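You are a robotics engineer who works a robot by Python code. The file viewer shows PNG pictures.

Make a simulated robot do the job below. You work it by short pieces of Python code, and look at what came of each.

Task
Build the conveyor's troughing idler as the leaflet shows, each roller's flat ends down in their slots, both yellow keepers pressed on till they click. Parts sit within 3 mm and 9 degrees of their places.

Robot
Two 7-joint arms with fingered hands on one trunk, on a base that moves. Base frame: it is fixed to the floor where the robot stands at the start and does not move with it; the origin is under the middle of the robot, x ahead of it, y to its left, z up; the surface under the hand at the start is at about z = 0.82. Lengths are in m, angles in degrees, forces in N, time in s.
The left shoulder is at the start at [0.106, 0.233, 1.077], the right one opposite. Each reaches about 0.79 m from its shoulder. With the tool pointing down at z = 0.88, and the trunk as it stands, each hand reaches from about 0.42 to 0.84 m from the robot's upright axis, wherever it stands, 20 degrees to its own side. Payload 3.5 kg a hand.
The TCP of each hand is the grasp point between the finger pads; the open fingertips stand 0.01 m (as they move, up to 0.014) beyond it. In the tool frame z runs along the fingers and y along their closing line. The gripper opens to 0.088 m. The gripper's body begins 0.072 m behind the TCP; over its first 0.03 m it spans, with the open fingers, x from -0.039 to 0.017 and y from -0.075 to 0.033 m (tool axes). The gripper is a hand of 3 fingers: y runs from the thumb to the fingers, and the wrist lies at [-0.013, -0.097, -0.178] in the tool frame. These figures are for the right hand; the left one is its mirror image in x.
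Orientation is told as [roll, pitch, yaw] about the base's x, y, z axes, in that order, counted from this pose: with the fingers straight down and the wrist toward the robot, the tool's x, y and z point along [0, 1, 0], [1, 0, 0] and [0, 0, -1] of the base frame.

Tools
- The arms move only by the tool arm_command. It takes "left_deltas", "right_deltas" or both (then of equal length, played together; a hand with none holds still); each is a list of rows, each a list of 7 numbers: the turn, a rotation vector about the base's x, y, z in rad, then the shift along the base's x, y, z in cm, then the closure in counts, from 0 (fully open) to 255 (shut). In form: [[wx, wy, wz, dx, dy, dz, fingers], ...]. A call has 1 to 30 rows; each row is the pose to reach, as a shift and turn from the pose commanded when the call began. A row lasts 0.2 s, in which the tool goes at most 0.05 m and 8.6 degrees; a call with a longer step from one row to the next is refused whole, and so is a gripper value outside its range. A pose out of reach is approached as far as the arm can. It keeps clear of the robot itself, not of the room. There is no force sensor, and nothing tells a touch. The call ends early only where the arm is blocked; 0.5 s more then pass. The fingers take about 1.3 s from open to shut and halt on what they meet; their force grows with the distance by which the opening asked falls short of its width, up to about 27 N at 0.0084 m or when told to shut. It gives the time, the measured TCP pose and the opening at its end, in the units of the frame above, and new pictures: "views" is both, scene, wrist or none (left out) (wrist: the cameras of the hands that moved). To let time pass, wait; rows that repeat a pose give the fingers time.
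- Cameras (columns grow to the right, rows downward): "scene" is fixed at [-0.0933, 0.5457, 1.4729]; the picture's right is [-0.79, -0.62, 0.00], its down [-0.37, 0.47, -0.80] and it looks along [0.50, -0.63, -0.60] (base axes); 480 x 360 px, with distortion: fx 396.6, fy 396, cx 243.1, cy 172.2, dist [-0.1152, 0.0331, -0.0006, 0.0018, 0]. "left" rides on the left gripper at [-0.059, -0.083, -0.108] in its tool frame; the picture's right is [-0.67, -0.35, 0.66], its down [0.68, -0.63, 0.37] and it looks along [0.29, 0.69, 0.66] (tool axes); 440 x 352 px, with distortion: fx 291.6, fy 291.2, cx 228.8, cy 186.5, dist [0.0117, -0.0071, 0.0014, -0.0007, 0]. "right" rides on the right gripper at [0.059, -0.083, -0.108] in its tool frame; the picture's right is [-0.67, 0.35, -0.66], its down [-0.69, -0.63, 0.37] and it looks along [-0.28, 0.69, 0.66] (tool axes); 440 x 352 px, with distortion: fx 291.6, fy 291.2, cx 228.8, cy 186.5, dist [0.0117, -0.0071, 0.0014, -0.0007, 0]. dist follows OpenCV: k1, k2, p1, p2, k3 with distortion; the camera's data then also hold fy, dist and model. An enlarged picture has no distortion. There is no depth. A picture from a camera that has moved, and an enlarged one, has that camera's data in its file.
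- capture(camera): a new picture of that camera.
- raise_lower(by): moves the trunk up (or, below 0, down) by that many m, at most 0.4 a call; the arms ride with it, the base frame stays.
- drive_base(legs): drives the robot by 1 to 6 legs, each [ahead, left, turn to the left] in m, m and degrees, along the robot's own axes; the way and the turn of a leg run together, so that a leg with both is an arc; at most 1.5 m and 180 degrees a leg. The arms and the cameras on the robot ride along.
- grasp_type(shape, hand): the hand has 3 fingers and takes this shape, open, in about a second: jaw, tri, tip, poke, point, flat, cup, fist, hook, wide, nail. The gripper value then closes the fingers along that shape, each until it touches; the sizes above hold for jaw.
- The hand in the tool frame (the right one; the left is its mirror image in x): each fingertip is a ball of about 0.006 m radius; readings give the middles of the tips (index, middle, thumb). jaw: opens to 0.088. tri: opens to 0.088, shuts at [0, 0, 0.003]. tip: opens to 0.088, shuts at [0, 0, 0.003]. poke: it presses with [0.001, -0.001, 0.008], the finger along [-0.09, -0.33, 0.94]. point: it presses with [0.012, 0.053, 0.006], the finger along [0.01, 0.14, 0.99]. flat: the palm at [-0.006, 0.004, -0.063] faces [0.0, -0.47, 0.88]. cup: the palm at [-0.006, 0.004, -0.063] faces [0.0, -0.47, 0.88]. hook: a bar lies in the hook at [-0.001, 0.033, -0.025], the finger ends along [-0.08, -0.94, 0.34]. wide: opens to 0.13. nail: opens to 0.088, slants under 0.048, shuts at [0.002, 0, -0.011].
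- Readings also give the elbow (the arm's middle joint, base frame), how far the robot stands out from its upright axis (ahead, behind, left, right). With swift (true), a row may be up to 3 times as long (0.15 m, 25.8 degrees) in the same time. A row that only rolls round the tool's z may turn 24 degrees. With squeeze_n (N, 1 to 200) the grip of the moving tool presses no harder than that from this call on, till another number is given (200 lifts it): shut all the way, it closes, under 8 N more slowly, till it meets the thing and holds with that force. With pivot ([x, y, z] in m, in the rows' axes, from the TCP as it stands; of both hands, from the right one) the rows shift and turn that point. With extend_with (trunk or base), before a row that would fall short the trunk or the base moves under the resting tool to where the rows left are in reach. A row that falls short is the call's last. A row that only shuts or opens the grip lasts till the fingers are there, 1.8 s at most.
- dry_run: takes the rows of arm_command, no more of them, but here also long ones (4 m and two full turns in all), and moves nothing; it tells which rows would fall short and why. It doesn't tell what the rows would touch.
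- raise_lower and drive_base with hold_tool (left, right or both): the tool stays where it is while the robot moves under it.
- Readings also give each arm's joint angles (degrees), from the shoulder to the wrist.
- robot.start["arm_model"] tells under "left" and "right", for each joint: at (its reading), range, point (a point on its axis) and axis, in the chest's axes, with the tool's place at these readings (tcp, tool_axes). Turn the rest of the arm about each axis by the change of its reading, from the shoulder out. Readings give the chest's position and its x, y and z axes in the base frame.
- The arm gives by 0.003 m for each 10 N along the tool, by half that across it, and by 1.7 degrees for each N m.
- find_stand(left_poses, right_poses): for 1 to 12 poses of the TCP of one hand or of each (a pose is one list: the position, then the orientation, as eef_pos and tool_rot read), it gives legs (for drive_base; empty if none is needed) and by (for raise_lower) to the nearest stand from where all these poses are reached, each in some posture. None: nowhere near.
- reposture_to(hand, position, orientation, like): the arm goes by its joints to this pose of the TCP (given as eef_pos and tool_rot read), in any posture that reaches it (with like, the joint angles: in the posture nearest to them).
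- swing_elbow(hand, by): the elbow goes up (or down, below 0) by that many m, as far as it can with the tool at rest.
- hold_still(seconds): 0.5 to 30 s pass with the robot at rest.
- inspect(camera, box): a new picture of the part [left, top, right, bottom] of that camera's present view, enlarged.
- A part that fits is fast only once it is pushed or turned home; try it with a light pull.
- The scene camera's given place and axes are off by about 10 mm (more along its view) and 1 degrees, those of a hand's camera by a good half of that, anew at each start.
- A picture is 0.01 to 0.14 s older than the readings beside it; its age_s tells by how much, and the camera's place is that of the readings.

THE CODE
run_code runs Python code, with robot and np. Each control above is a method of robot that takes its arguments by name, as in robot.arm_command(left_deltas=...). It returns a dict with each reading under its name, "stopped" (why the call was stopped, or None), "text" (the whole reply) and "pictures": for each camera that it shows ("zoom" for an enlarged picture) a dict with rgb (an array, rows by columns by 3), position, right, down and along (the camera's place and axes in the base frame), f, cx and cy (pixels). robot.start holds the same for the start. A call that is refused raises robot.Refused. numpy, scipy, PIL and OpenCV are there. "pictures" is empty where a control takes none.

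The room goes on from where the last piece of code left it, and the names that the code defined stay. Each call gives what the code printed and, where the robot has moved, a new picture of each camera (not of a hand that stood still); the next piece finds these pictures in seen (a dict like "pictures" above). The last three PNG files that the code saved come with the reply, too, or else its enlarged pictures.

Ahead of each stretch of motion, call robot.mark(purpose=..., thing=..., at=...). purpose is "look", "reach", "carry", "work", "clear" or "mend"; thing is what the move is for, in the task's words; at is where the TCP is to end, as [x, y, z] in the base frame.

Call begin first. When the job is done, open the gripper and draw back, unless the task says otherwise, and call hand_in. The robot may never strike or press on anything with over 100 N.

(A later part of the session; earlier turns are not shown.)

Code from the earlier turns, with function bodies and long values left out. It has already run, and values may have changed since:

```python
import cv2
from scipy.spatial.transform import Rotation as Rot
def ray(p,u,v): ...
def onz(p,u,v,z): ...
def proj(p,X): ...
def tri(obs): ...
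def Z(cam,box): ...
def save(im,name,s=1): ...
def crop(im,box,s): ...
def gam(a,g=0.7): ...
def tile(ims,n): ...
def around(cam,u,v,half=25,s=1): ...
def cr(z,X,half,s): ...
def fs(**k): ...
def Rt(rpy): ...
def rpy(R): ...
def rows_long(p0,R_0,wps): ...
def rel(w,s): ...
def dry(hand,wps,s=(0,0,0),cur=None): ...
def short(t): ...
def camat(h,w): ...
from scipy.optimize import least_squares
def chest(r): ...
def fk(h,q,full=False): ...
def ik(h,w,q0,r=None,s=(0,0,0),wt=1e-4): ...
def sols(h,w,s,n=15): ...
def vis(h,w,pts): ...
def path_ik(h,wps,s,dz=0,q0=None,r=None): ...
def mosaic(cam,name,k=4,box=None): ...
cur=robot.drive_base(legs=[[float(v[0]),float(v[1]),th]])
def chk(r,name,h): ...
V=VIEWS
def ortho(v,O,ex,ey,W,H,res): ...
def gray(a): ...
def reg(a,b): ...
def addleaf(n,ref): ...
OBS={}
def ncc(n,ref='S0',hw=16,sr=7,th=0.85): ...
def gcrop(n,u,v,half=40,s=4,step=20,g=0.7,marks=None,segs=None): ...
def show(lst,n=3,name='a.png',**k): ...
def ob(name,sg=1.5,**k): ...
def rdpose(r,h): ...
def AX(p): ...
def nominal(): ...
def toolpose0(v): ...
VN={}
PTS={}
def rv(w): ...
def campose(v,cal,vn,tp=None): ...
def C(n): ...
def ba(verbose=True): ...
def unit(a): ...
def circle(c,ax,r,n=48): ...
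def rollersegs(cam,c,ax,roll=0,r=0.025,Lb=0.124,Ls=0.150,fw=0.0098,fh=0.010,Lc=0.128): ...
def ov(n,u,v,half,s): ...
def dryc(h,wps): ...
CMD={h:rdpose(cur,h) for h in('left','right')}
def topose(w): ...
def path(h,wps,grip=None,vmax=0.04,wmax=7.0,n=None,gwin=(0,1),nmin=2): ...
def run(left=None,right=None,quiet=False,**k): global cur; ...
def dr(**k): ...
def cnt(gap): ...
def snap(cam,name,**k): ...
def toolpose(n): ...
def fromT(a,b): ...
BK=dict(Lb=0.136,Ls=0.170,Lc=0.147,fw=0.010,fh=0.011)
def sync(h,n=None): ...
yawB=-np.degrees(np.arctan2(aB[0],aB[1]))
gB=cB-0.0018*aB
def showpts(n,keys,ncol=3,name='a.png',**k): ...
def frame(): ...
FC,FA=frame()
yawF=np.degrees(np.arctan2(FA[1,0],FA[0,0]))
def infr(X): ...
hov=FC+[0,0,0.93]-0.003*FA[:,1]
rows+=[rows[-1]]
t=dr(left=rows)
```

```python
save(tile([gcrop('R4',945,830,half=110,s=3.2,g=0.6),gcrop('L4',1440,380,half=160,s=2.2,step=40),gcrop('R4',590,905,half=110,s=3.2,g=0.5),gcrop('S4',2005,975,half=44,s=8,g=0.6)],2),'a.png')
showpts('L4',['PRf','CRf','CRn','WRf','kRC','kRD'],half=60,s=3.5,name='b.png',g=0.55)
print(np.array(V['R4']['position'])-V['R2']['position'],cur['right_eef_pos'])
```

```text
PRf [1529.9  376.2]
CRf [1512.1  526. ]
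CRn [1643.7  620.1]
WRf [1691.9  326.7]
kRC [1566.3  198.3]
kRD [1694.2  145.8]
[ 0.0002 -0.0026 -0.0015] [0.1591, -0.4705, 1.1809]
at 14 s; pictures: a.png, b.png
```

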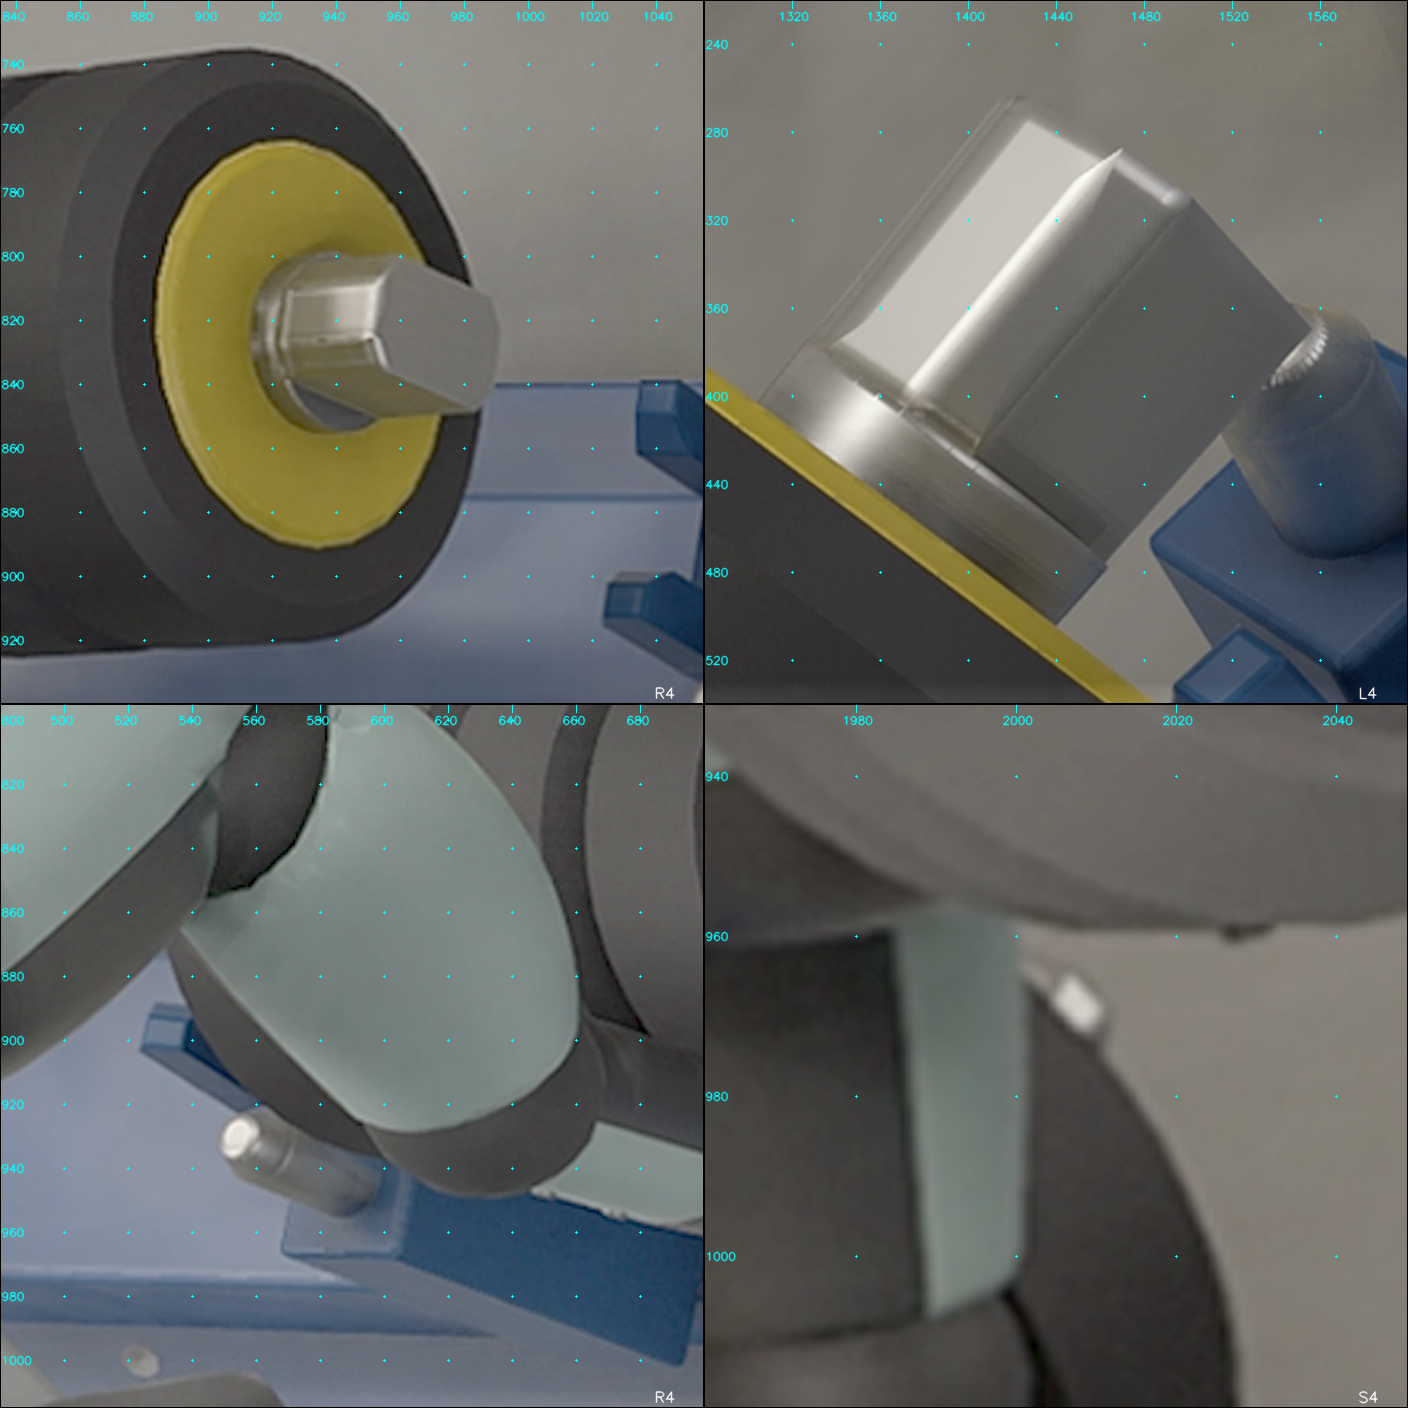

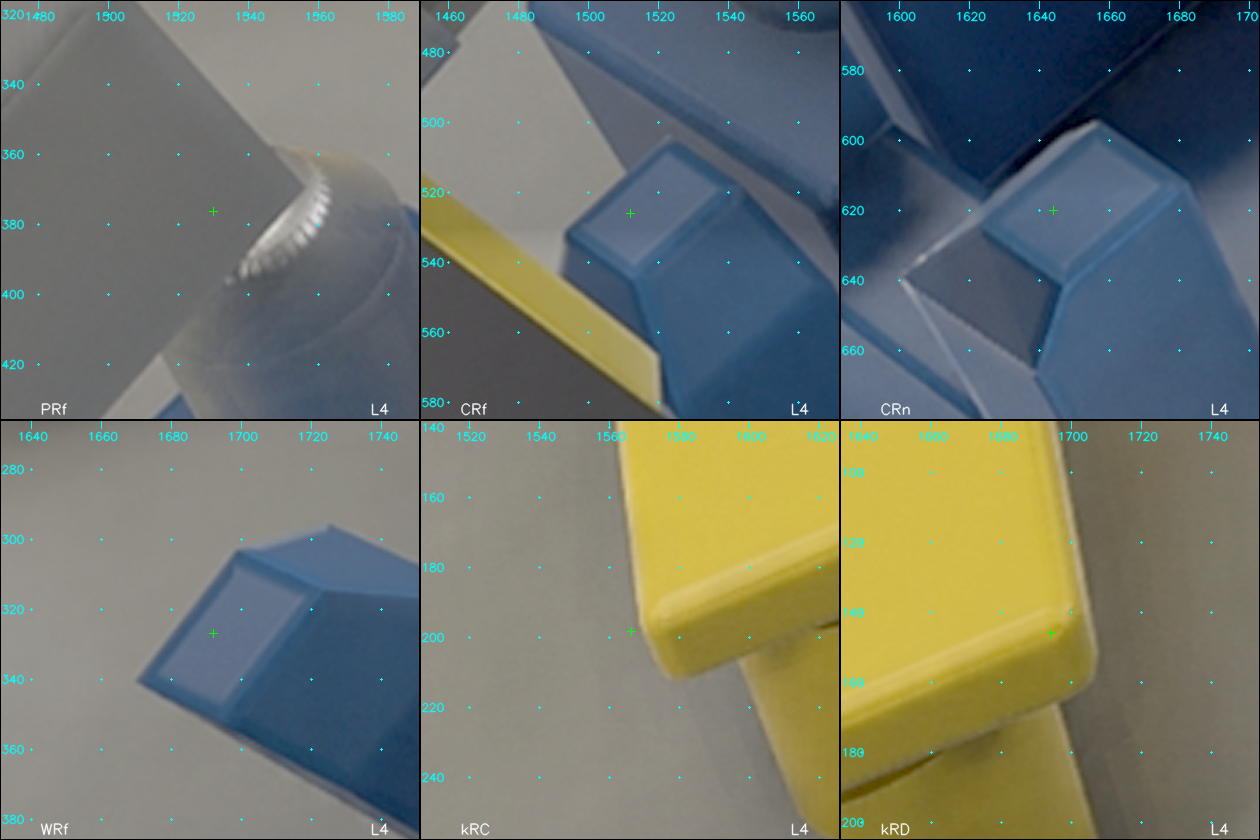

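```python
def track(new,ref,hw=14,sr=14,th=0.9,skip=('r1','r2','bR','bL')):
    ga=gray(V[ref]['rgb']);gb=gray(V[new]['rgb']);c=C(new);cnt_=0
    for k_,o in OBS.items():
        if ref not in o or k_ not in PTS or k_.startswith(skip): continue
        u,v,s=o[ref];pu,pv=proj(c,PTS[k_])[0];x,y=int(round(u)),int(round(v));X,Y=int(round(pu)),int(round(pv))
        if min(x,y,X,Y)<hw+sr+1: continue
        T=ga[y-hw:y+hw+1,x-hw:x+hw+1];I=gb[Y-hw-sr:Y+hw+sr+1,X-hw-sr:X+hw+sr+1]
        if I.shape!=(2*(hw+sr)+1,)*2 or I.min()==0: continue
        r=cv2.matchTemplate(I,T,cv2.TM_CCOEFF_NORMED);_,mx,_,(a,b)=cv2.minMaxLoc(r)
        if mx<th or a in(0,2*sr) or b in (0,2*sr): continue
        da=0.5*(r[b,a-1]-r[b,a+1])/(r[b,a-1]-2*r[b,a]+r[b,a+1]);db=0.5*(r[b-1,a]-r[b+1,a])/(r[b-1,a]-2*r[b,a]+r[b+1,a])
        o[new]=(X+a-sr+da+u-x,Y+b-sr+db+v-y,1.5);cnt_+=1
    print('tracked',cnt_)
track('R4','R2')
ob('CRf',L4=(1518.5,525));ob('CRn',L4=(1652,618.5));ob('WRf',L4=(1697,327.5));ob('kRC',L4=(1572,196),sg=3);ob('kRD',L4=(1700,140),sg=3)
addleaf('L4','S0');ncc('L4')
ba(False);print({n:((VN[n][:3]*1e3).round(1),np.degrees(VN[n][3:]).round(2)) for n in VN})
def rmodel(x):
    R=rv(x[3:6]);return x[:3],FA@R   # columns: side(+x), axis(+y), up
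def fitroller(x0,pts,sil,dim,r=0.025):
    cams={n:C(n) for n in {a[0] for a in pts+sil}}
    def res(x):
        c,R=rmodel(x);o=[]
        for n,m,u,v in pts:
            X=c+R@(np.array(m)*[dim['fw']/2,dim['Ls']/2,dim['fh']/2]);p,d=ray(cams[n],u,v)
            e=(X-p)-d*((X-p)@d);o+=list(e*1e3)
        for n,u,v in sil:
            p,d=ray(cams[n],u,v);nn=unit(np.cross(d,R[:,1]));o.append((abs((c-p)@nn)-r)*1e3)
        return np.array(o)
    s=least_squares(res,x0,loss='soft_l1',f_scale=0.3,x_scale=[1e-3]*3+[0.01]*3)
    sd=np.sqrt(np.diag(np.linalg.pinv(s.jac.T@s.jac)))*0.2
    c,R=rmodel(s.x);print('res',s.fun.round(2));print('centre in frame',infr(c),'rotvec deg (tilt,roll,yaw)',np.degrees(s.x[3:]).round(2),'sd',(sd[:3]*1e3).round(2),np.degrees(sd[3:]).round(2))
    print('ends',infr(c+R[:,1]*dim['Ls']/2),infr(c-R[:,1]*dim['Ls']/2))
    return s.x
def segs_x(n,x,dim):
    c,R=rmodel(x);ax=R[:,1];up=unit(np.array([0,0,1.])-ax*ax[2]);roll=np.degrees(np.arctan2(np.cross(up,R[:,2])@ax,up@R[:,2]))
    return rollersegs(C(n),c,ax,roll,**dim)
k=1/0.6
pts=[('R4',(-1,-1,1),955,835),('R4',(-1,-1,-1),984.5,848.5),('R4',(1,-1,1),958.5,799.5),('R4',(1,-1,-1),988,812.5),('L4',(-1,-1,1),1501,310),('L4',(-1,-1,-1),1557,368)]
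sil=[('R4',900,736),('R4',900,922),('R4',360+300,360+407),('R4',360+440,360+567),('L4',645*k,230*k),('L4',570*k,337*k),('L4',502*k,431*k),('L4',905*k,438*k),('L4',810*k,536*k),('L4',722*k,620*k)]
xB=fitroller(np.r_[FC+[0,0,0.935],0,0,0],pts,sil,BK)
save(gcrop('L4',1100,800,half=620,s=1,step=100,segs=segs_x('L4',xB,BK)),'a.png');save(gcrop('R4',760,850,half=260,s=2.2,step=50,segs=segs_x('R4',xB,BK)),'b.png')
save(gcrop('S4',1930,1000,half=130,s=4,step=50,segs=segs_x('S4',xB,BK)),'c.png')
```

```text
tracked 15
L4 60
L4 matches 14
scene [10.2 -2.6  6.9] [-0.15  0.78 -0.06] sd [1.7 2.1 1.1] [0.12 0.1  0.07]
left [ 8.1 10.3 10.2] [-0.23  0.63  0.41] sd [0.5 0.6 0.6] [0.11 0.1  0.09]
right [ 1.3 -1.4  2. ] [0.13 0.48 0.03] sd [0.6 0.7 0.6] [0.09 0.1  0.08]
{'L0': (array([ 0.1, -0.1,  0.1]), array([-0.  , -0.02, -0.01])), 'R0': (array([0.2, 0.5, 0.1]), array([-0.01, -0.02,  0.03])), 'L1': (array([-0.3, -0.3, -0.1]), array([-0.02,  0.05, -0.01])), 'R1': (array([-0.1, -0.2,  0.2]), array([-0.  ,  0.  , -0.02])), 'R2': (array([ 0.1, -0.3, -0. ]), array([-0.01, -0.02,  0.02])), 'L2': (array([ 0.3,  0.3, -0.4]), array([0.02, 0.03, 0.01])), 'L3': (array([-0.2,  0. ,  0.4]), array([-0.01, -0.03, -0.  ])), 'L4': (array([0.2, 0.2, 0.2]), array([ 0.02, -0.02,  0.01])), 'R4': (array([-0.4,  0.2, -0.1]), array([ 0.02,  0.03, -0.02]))}
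res [-0.26  0.03 -0.08  0.04  0.18  0.14  0.06 -0.26 -0.16  0.06 -0.05 -0.01
  0.05 -0.    0.04  0.17  0.09  0.1  -0.1  -0.17 -0.22 -0.27 -0.07 -0.07
  0.24 -0.16  0.24 -0.09]
centre in frame [  1.2   1.  929.3] rotvec deg (tilt,roll,yaw) [-9.89 -3.06  0.18] sd [0.34 0.18 0.51] [0.41 0.86 0.25]
ends [  1.3  84.7 914.7] [  1.1 -82.8 943.9]
at 14 s; pictures: a.png, b.png, c.png
```

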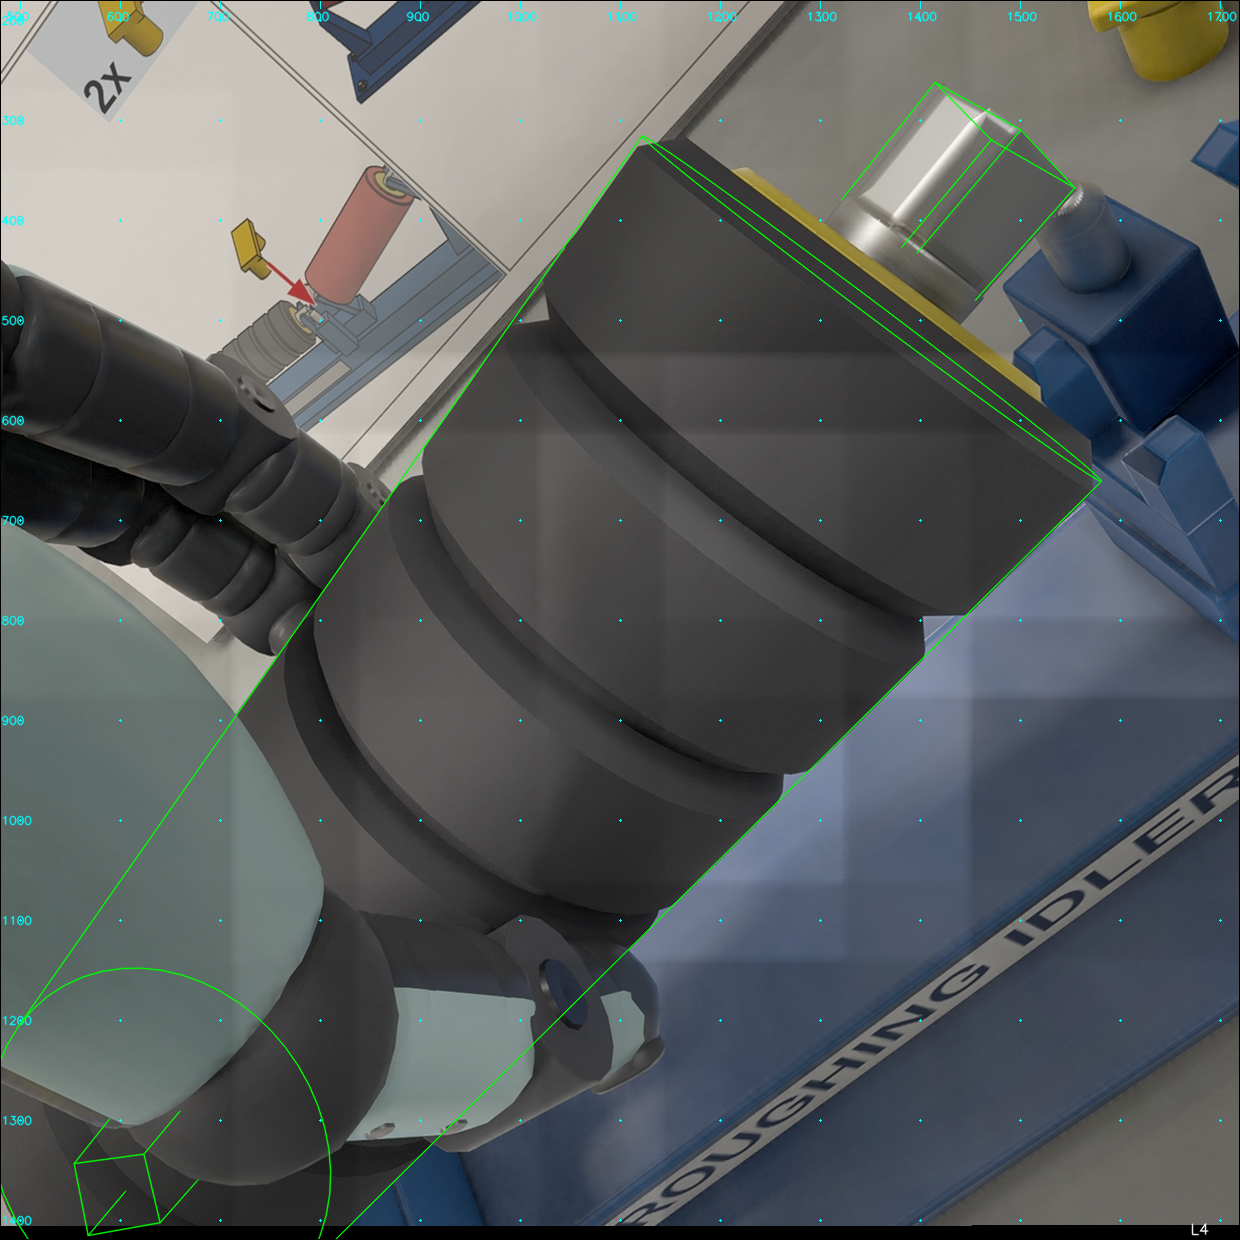

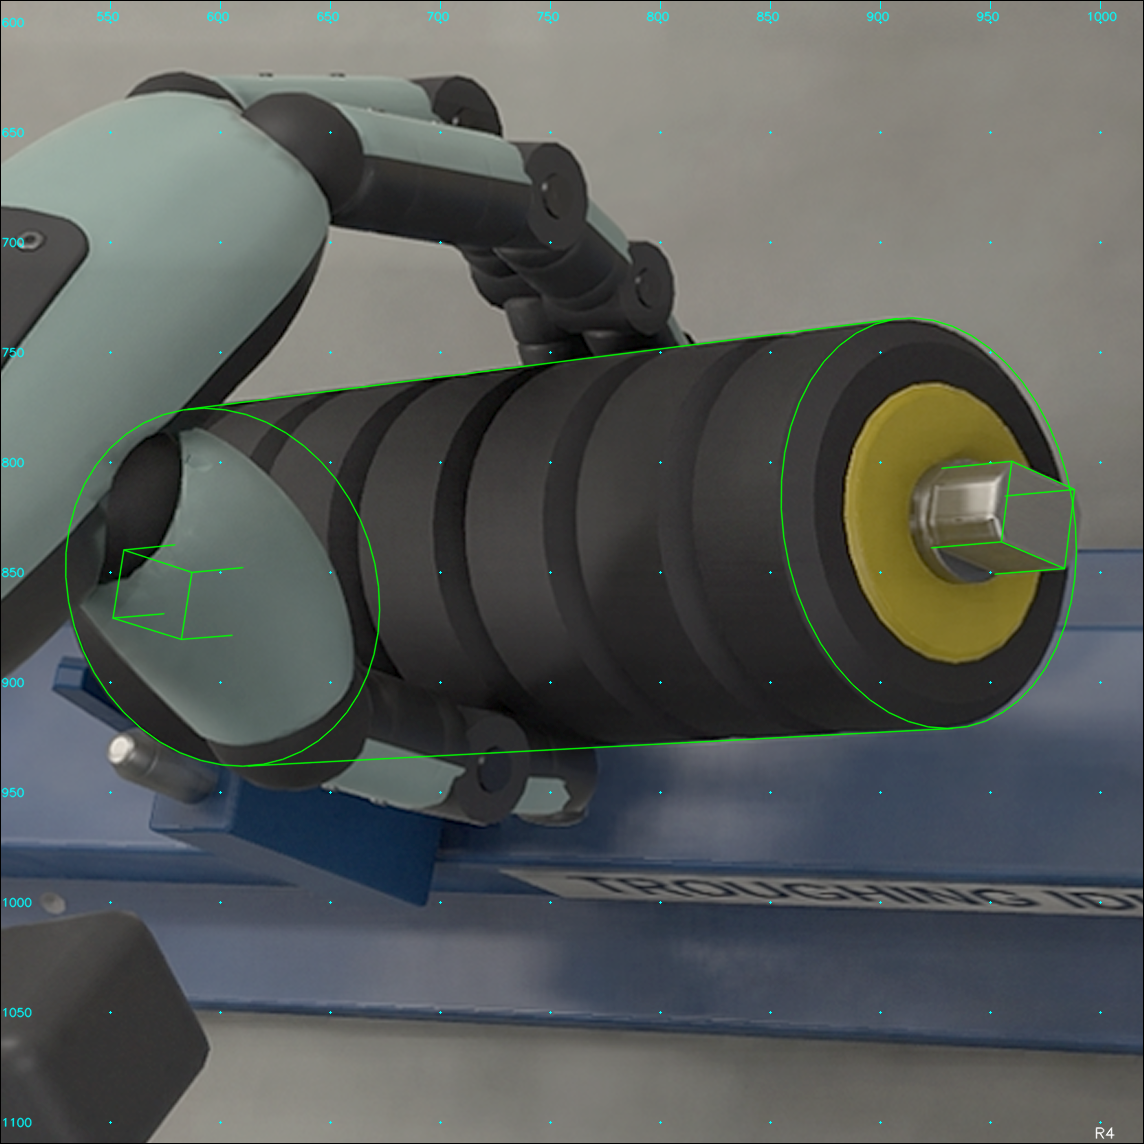

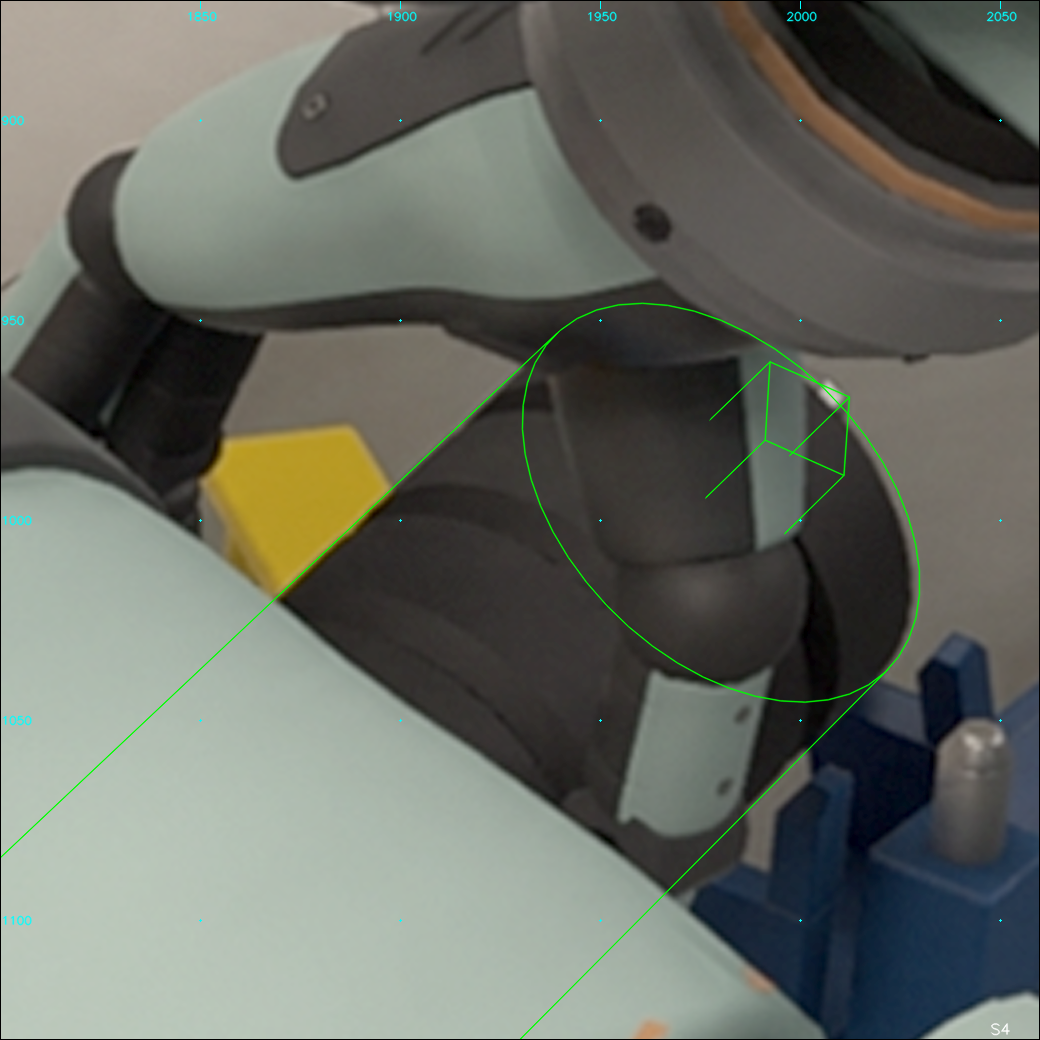

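```python
def handfor(x,view,c_t,R_t):
    # tool pose that brings the held thing (pose x seen with tool pose of view) to c_t,R_t
    c,R=rmodel(x);t,Rr=toolpose(view);D=R_t@R.T
    return c_t+D@(t-c),D@Rr
sync('left','L4')
tgt=handfor(xB,'L4',FC+[0,0,0.915],FA);print(tgt[0],rpy(tgt[1]))
rows=path('left',[tgt],vmax=0.01,wmax=4);rows+=[rows[-1]]*2
t=dr(left=rows);print(len(rows),t)
if 'every row' in t:
    run(rows);print(cur['left_fingertips'])
```

```text
[ 0.3136 -0.1783  0.9144] [ 9.8522  2.831  -1.5709]
6 every row is in reach
left fingertips at the last pose, as now bent (base frame): [[0.34, -0.184, 0.91], [0.341, -0.17, 0.912], [0.284, -0.177, 0.913]]
left pos [ 0.3134 -0.1775  0.913 ] rot [9.7, 2.9, -1.9] gap 0.0367 meas-cmd mm [-0.2  0.8 -1.4] deg [-0.15  0.07 -0.32] q [117.6, 29.3, -83.2, 118.2, 118.2, -124.9, 159.1]
time 15.1 stopped None
[[-0.0052, 0.0277, 0.003], [0.0095, 0.0273, 0.0026], [-0.0002, -0.0292, 0.0024]]
at 15 s; pictures: scene, left
```

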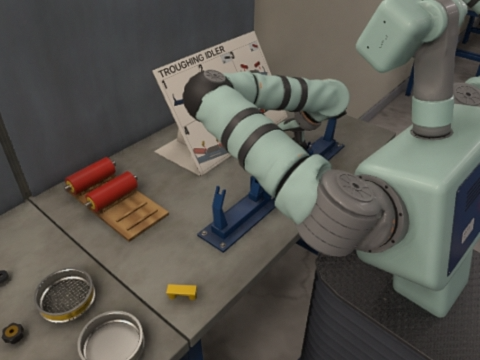

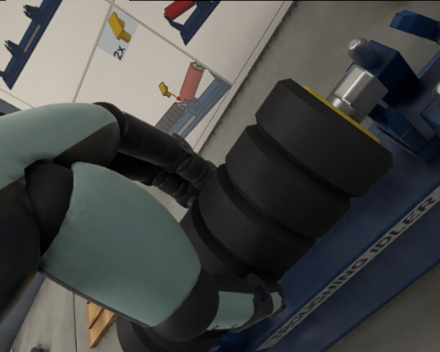

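```python
def carried(x,v0,v1):
    c,R=rmodel(x);t0,R_0=toolpose(v0);t1,R1=toolpose(v1);D=R1@R_0.T
    return np.r_[t1+D@(c-t0),Rot.from_matrix(FA.T@D@R).as_rotvec()]
snap('left','L5',box=[200,0,440,240]);snap('right','R5',k=6,box=[70,100,215,175])
track('R5','R2')
x5=carried(xB,'L4','L5');c,R=rmodel(x5);print(infr(c),np.degrees(x5[3:]))
save(gcrop('L5',1350,450,half=400,s=1.4,step=100,segs=segs_x('L5',x5,BK),marks=proj(C('L5'),np.array([PTS[k] for k in('PRf','WRf','CRn','WRn')]))),'a.png');save(gcrop('R5',850,850,half=300,s=2,step=50,g=0.55,segs=segs_x('R5',x5,BK),marks=proj(C('R5'),np.array([PTS[k] for k in('PRf','WRf','CRn','WRn','PLn')]))),'b.png')
```

```text
tracked 2
[ -0.2   0.3 913.4] [-0.1172  0.002  -0.3057]
at 15 s; pictures: a.png, b.png
```

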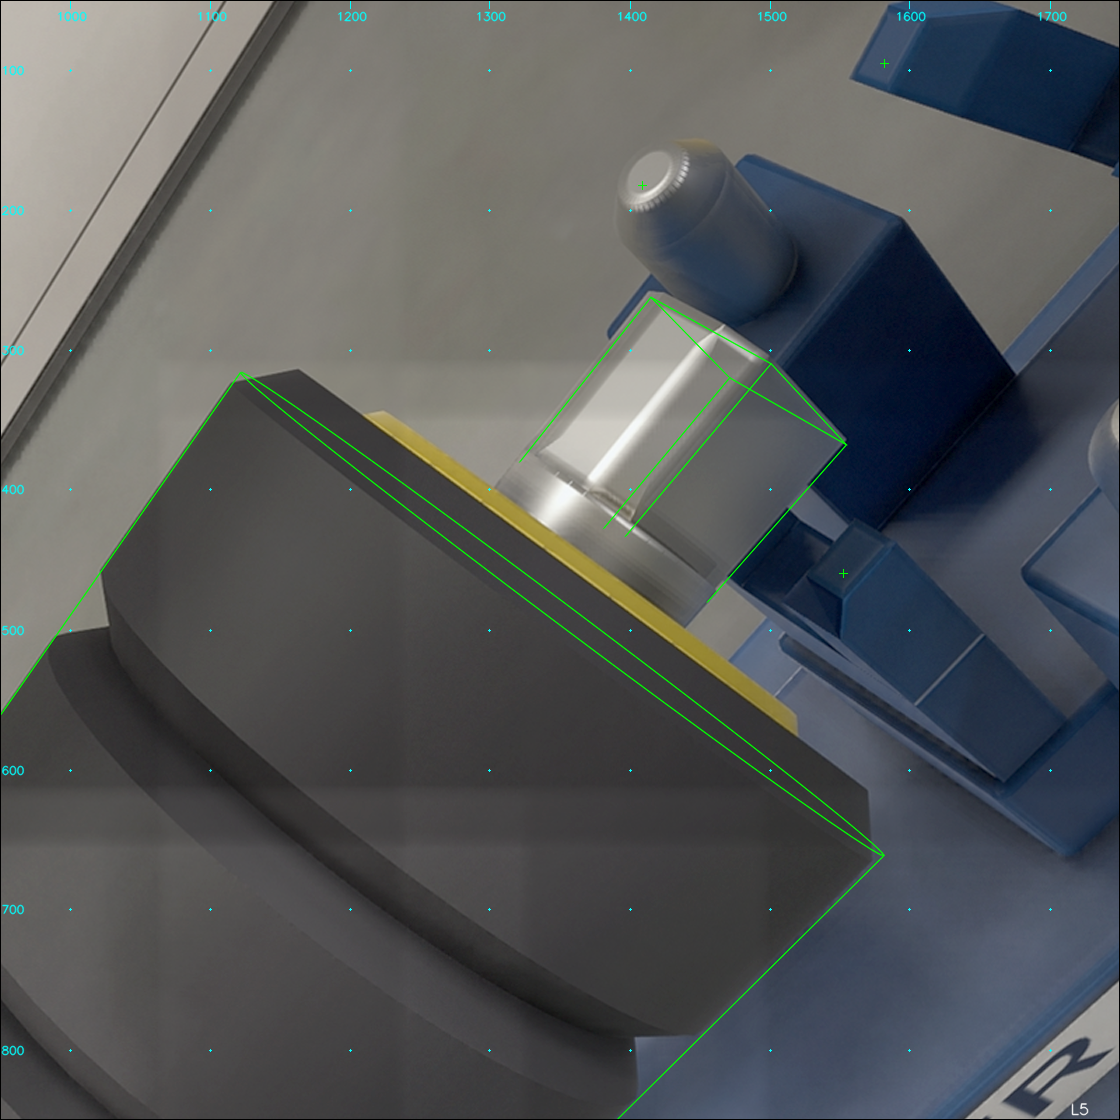

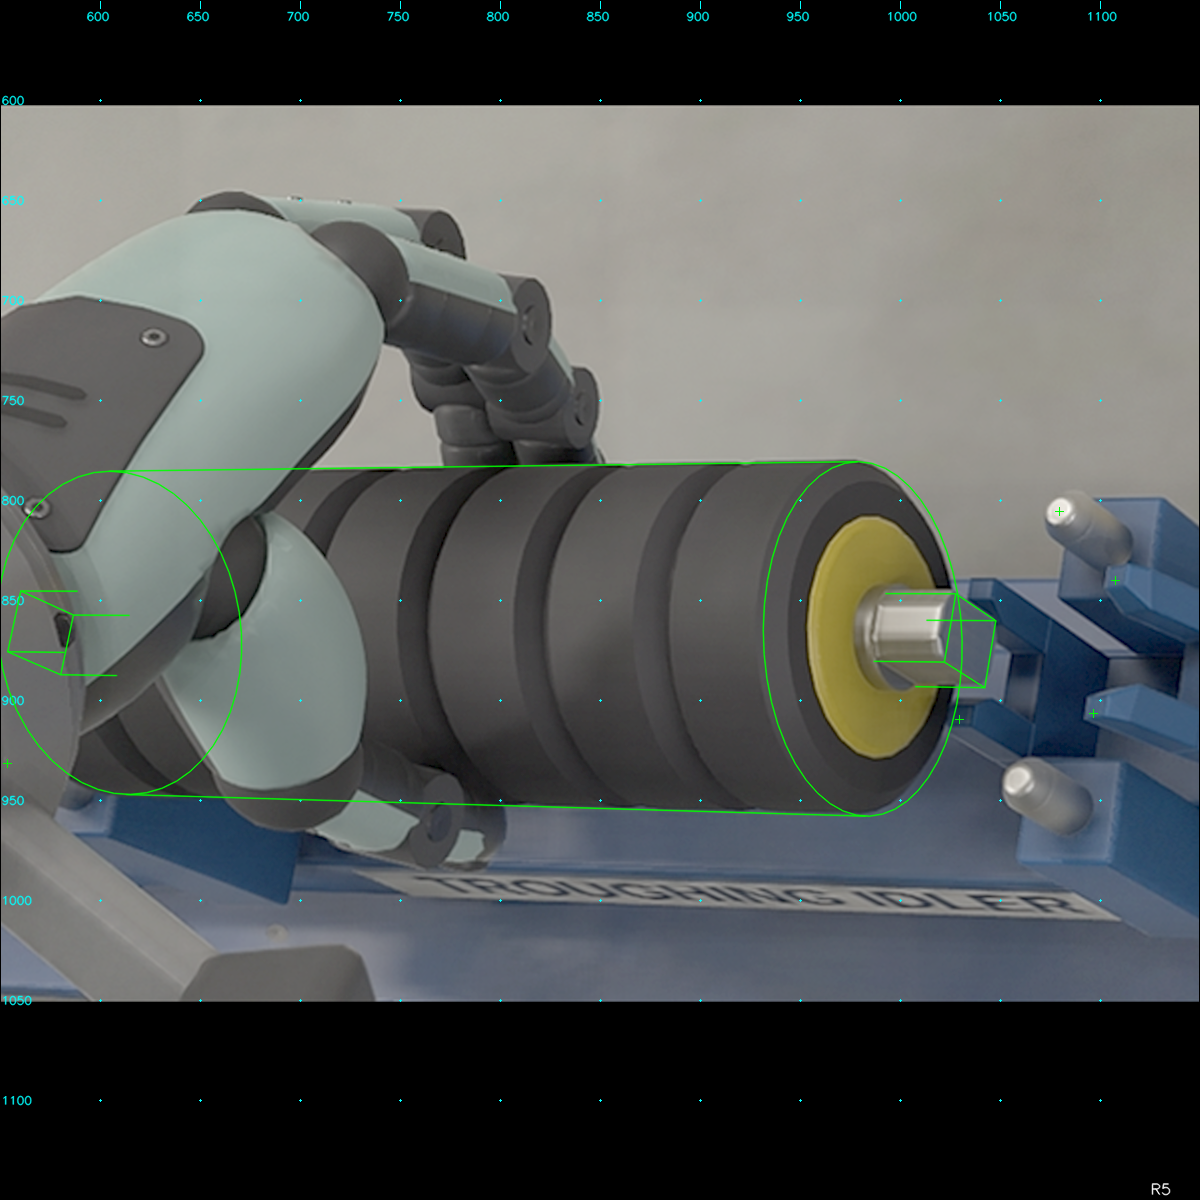

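```python
sync('left','L5')
tgt=handfor(x5,'L5',FC+[0,0,0.8945],FA)
rows=path('left',[tgt],vmax=0.006);rows+=[rows[-1]]
run(rows);print(cur['left_fingertips'])
snap('left','L6',box=[200,0,440,240]);snap('right','R6',k=6,box=[70,100,215,175])
x6=carried(xB,'L4','L6');c,R=rmodel(x6);print(infr(c),np.degrees(x6[3:]))
xs=np.r_[FC+[0,0,0.896],0,0,0]
save(gcrop('L6',1350,450,half=400,s=1.4,step=100,segs=segs_x('L6',xs,BK),marks=proj(C('L6'),np.array([PTS[k] for k in('PRf','WRf','CRn','WRn')]))),'a.png');save(gcrop('R6',850,850,half=300,s=2,step=50,g=0.55,segs=segs_x('R6',xs,BK),marks=proj(C('R6'),np.array([PTS[k] for k in('PRf','WRf','CRn','WRn','PLn')]))),'b.png')
```

```text
left pos [ 0.3133 -0.1785  0.8964] rot [9.9, 2.8, -1.5] gap 0.0367 meas-cmd mm [-0.3 -0.2  2.5] deg [ 0.05 -0.03  0.07] q [115.6, 28.1, -84.0, 117.9, 116.4, -125.6, 160.5]
time 16.5 stopped None
[[-0.0052, 0.0277, 0.003], [0.0087, 0.0282, 0.0038], [-0.0002, -0.0292, 0.0024]]
[  0.8  -0.5 896.6] [ 0.0543 -0.0181  0.0905]
at 16 s; pictures: scene, left, a.png, b.png
```

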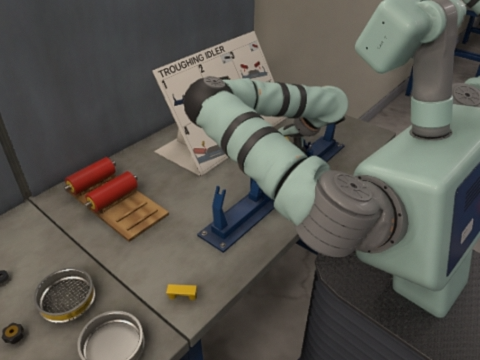

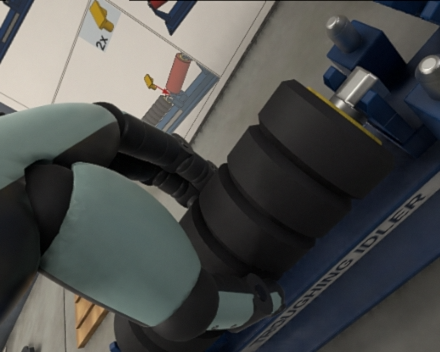

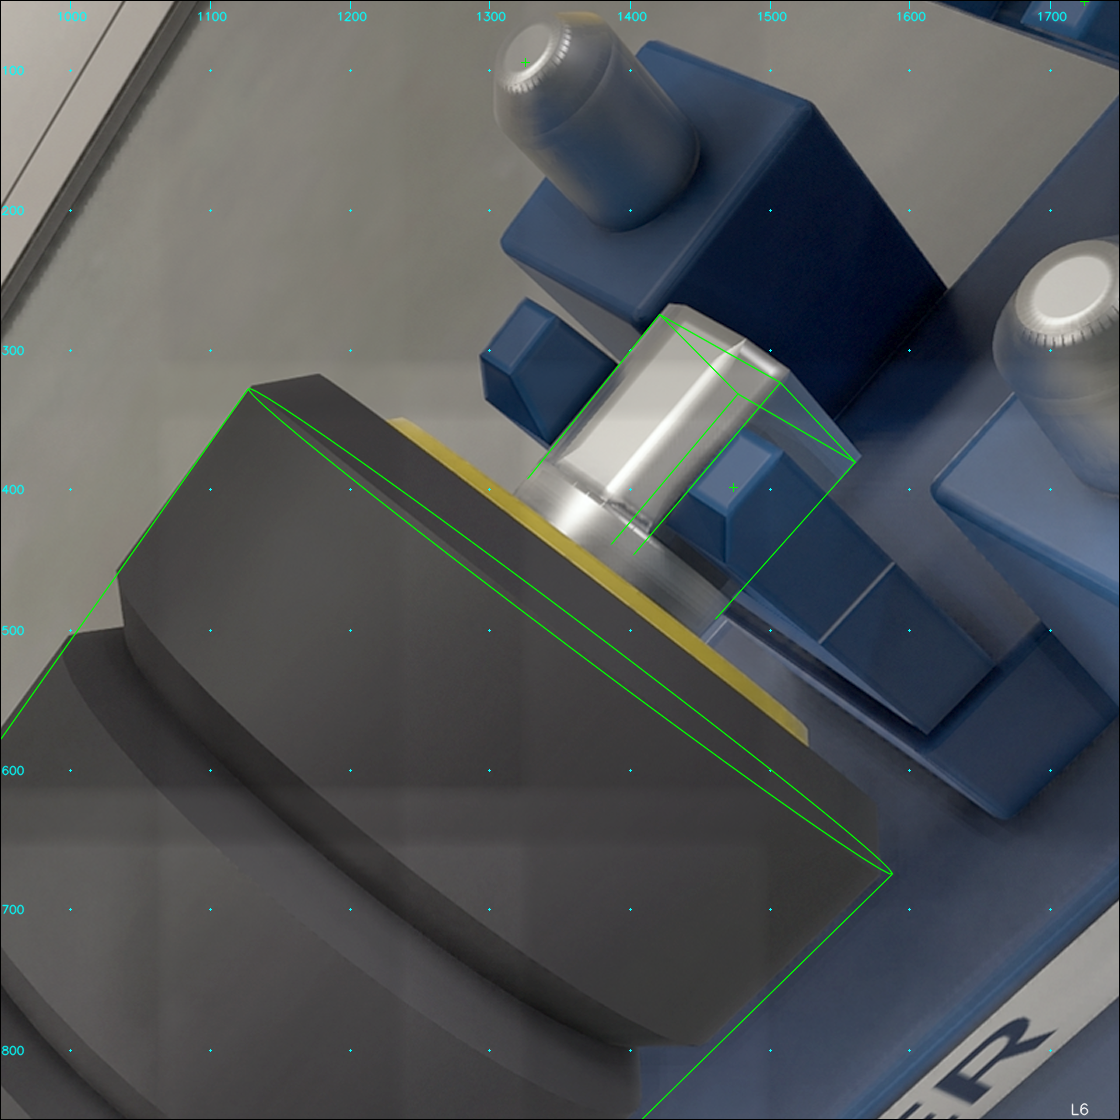

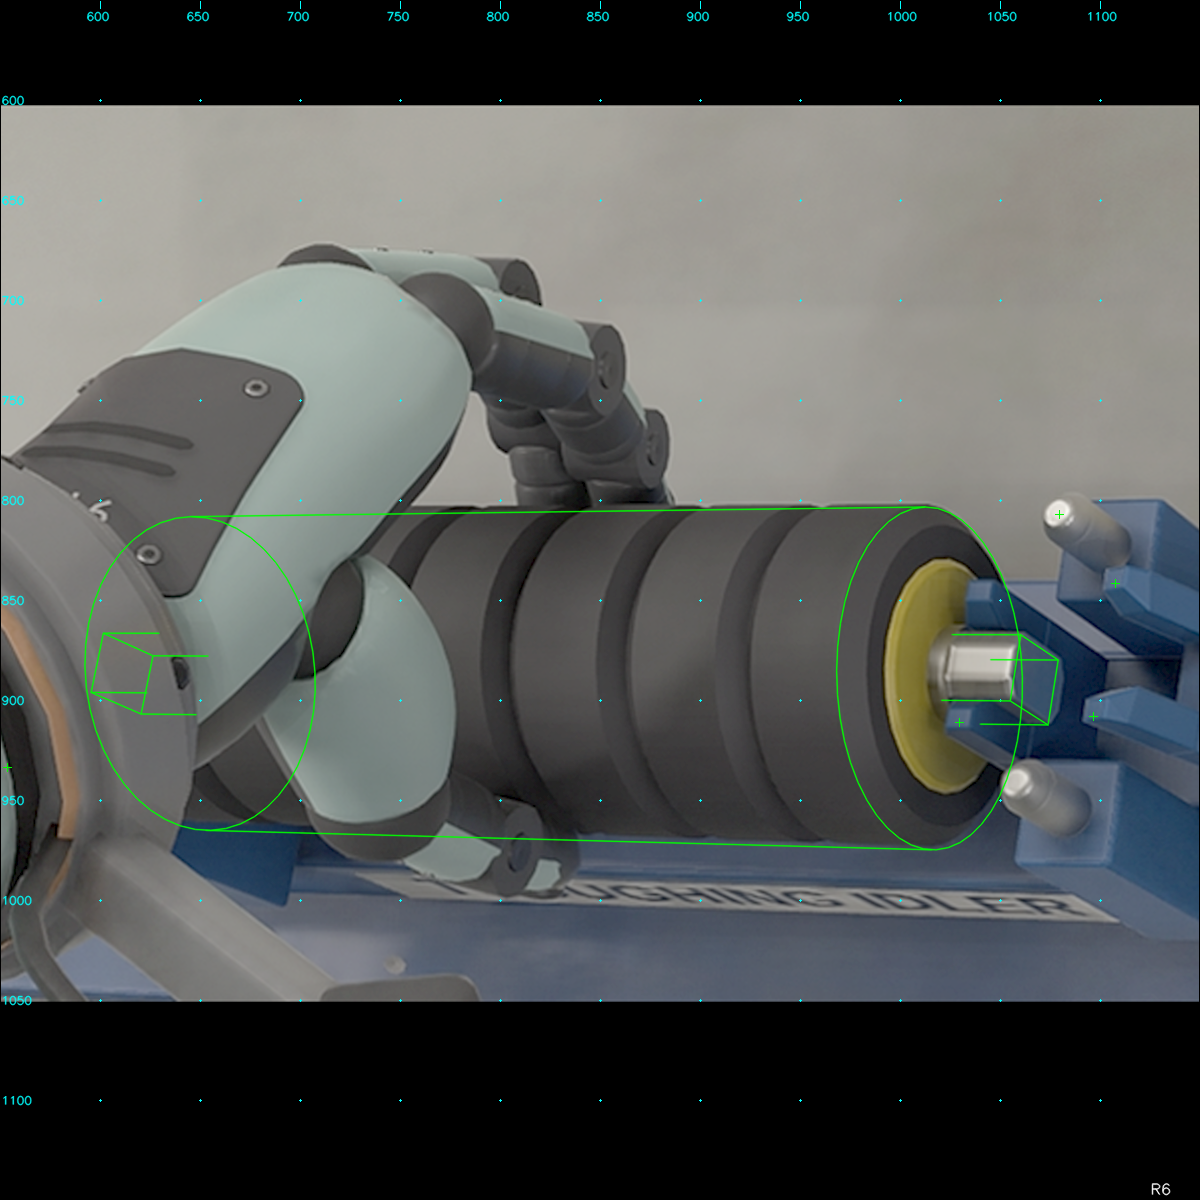

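```python
def autosil(n,x,dim,ss,r=0.025,w=10,sides=(-1,1),minc=6):
    c,R=rmodel(x);cam=C(n);ax=R[:,1];img=cv2.GaussianBlur(V[n]['rgb'].astype(np.float32),(0,0),0.8)
    d=cam['position']-c;d=d-ax*(d@ax);D=np.linalg.norm(d);d/=D;e=np.cross(ax,d);out=[]
    for s in sides:
        p=c+r*(r/D*d+s*np.sqrt(1-(r/D)**2)*e)
        for a in ss:
            q0,q1=proj(cam,np.array([p+ax*a,p+ax*(a+0.001)]));t=unit(q1-q0);nn=np.array([-t[1],t[0]])
            g=np.arange(-w,w+0.01,0.25);tt=np.arange(-4,5)
            P=q0+g[:,None,None]*nn+tt[None,:,None]*t
            if P.min()<2 or P[...,0].max()>img.shape[1]-3 or P[...,1].max()>img.shape[0]-3: continue
            pr=cv2.remap(img,P[...,0].astype(np.float32),P[...,1].astype(np.float32),cv2.INTER_LINEAR).mean(1)
            if pr.sum(1).min()==0: continue
            gr=np.linalg.norm(pr[4:]-pr[:-4],axis=1);i=gr.argmax()
            if gr[i]<minc or i in(0,len(gr)-1): continue
            out.append((n,*(q0+g[i+2]*nn)))
    return out
track('R6','R2');ob('PRf',L5=(1412,179),L6=(1328,91.5));ob('CRn',L5=(1556,450),L6=(1475,386));ob('CRf',L6=(1318,291));ob('PRn',L6=(1716,253));ob('WRf',L5=(1584,83))
ba(False)
sil=autosil('L6',xs,BK,[-0.06,-0.04,-0.02,0],w=22)+autosil('R6',xs,BK,[-0.06,-0.04,-0.02,0,0.02],w=9)
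pts=[('L6',(-1,-1,1),1514,319),('L6',(-1,-1,-1),1565,376)]
x6=fitroller(xs,pts,sil,BK)
save(gcrop('L6',1250,600,half=500,s=1.1,step=100,segs=segs_x('L6',x6,BK),marks=[a[1:] for a in sil if a[0]=='L6']),'a.png');save(gcrop('R6',850,850,half=300,s=2,step=50,g=0.55,segs=segs_x('R6',x6,BK),marks=[a[1:] for a in sil if a[0]=='R6']),'b.png')
snap('scene','S6',k=6,box=[235,130,315,190]);save(gcrop('S6',1830,1130,half=220,s=2.5,step=50,g=0.55,segs=segs_x('S6',x6,BK)),'c.png')
```

```text
tracked 2
scene [10.4 -1.9  7. ] [-0.11  0.77 -0.08] sd [1.7 2.  1. ] [0.11 0.1  0.06]
left [ 8.4 10.1 10.3] [-0.22  0.65  0.37] sd [0.5 0.5 0.6] [0.1  0.1  0.09]
right [ 1.4 -1.2  2. ] [ 0.13  0.5  -0.  ] sd [0.5 0.7 0.6] [0.08 0.09 0.07]
res [-0.   -0.04  0.01  0.01  0.04 -0.   -0.22 -0.08 -0.01  0.11 -0.04  0.08
  0.12 -0.51  0.13 -0.09 -0.16 -0.21]
centre in frame [  0.5  -0.2 896.6] rotvec deg (tilt,roll,yaw) [ 0.75 -0.78 -0.38] sd [0.28 0.16 0.53] [0.67 1.69 0.36]
ends [  1.   84.8 897.7] [ -0.1 -85.1 895.5]
at 16 s; pictures: a.png, b.png, c.png
```

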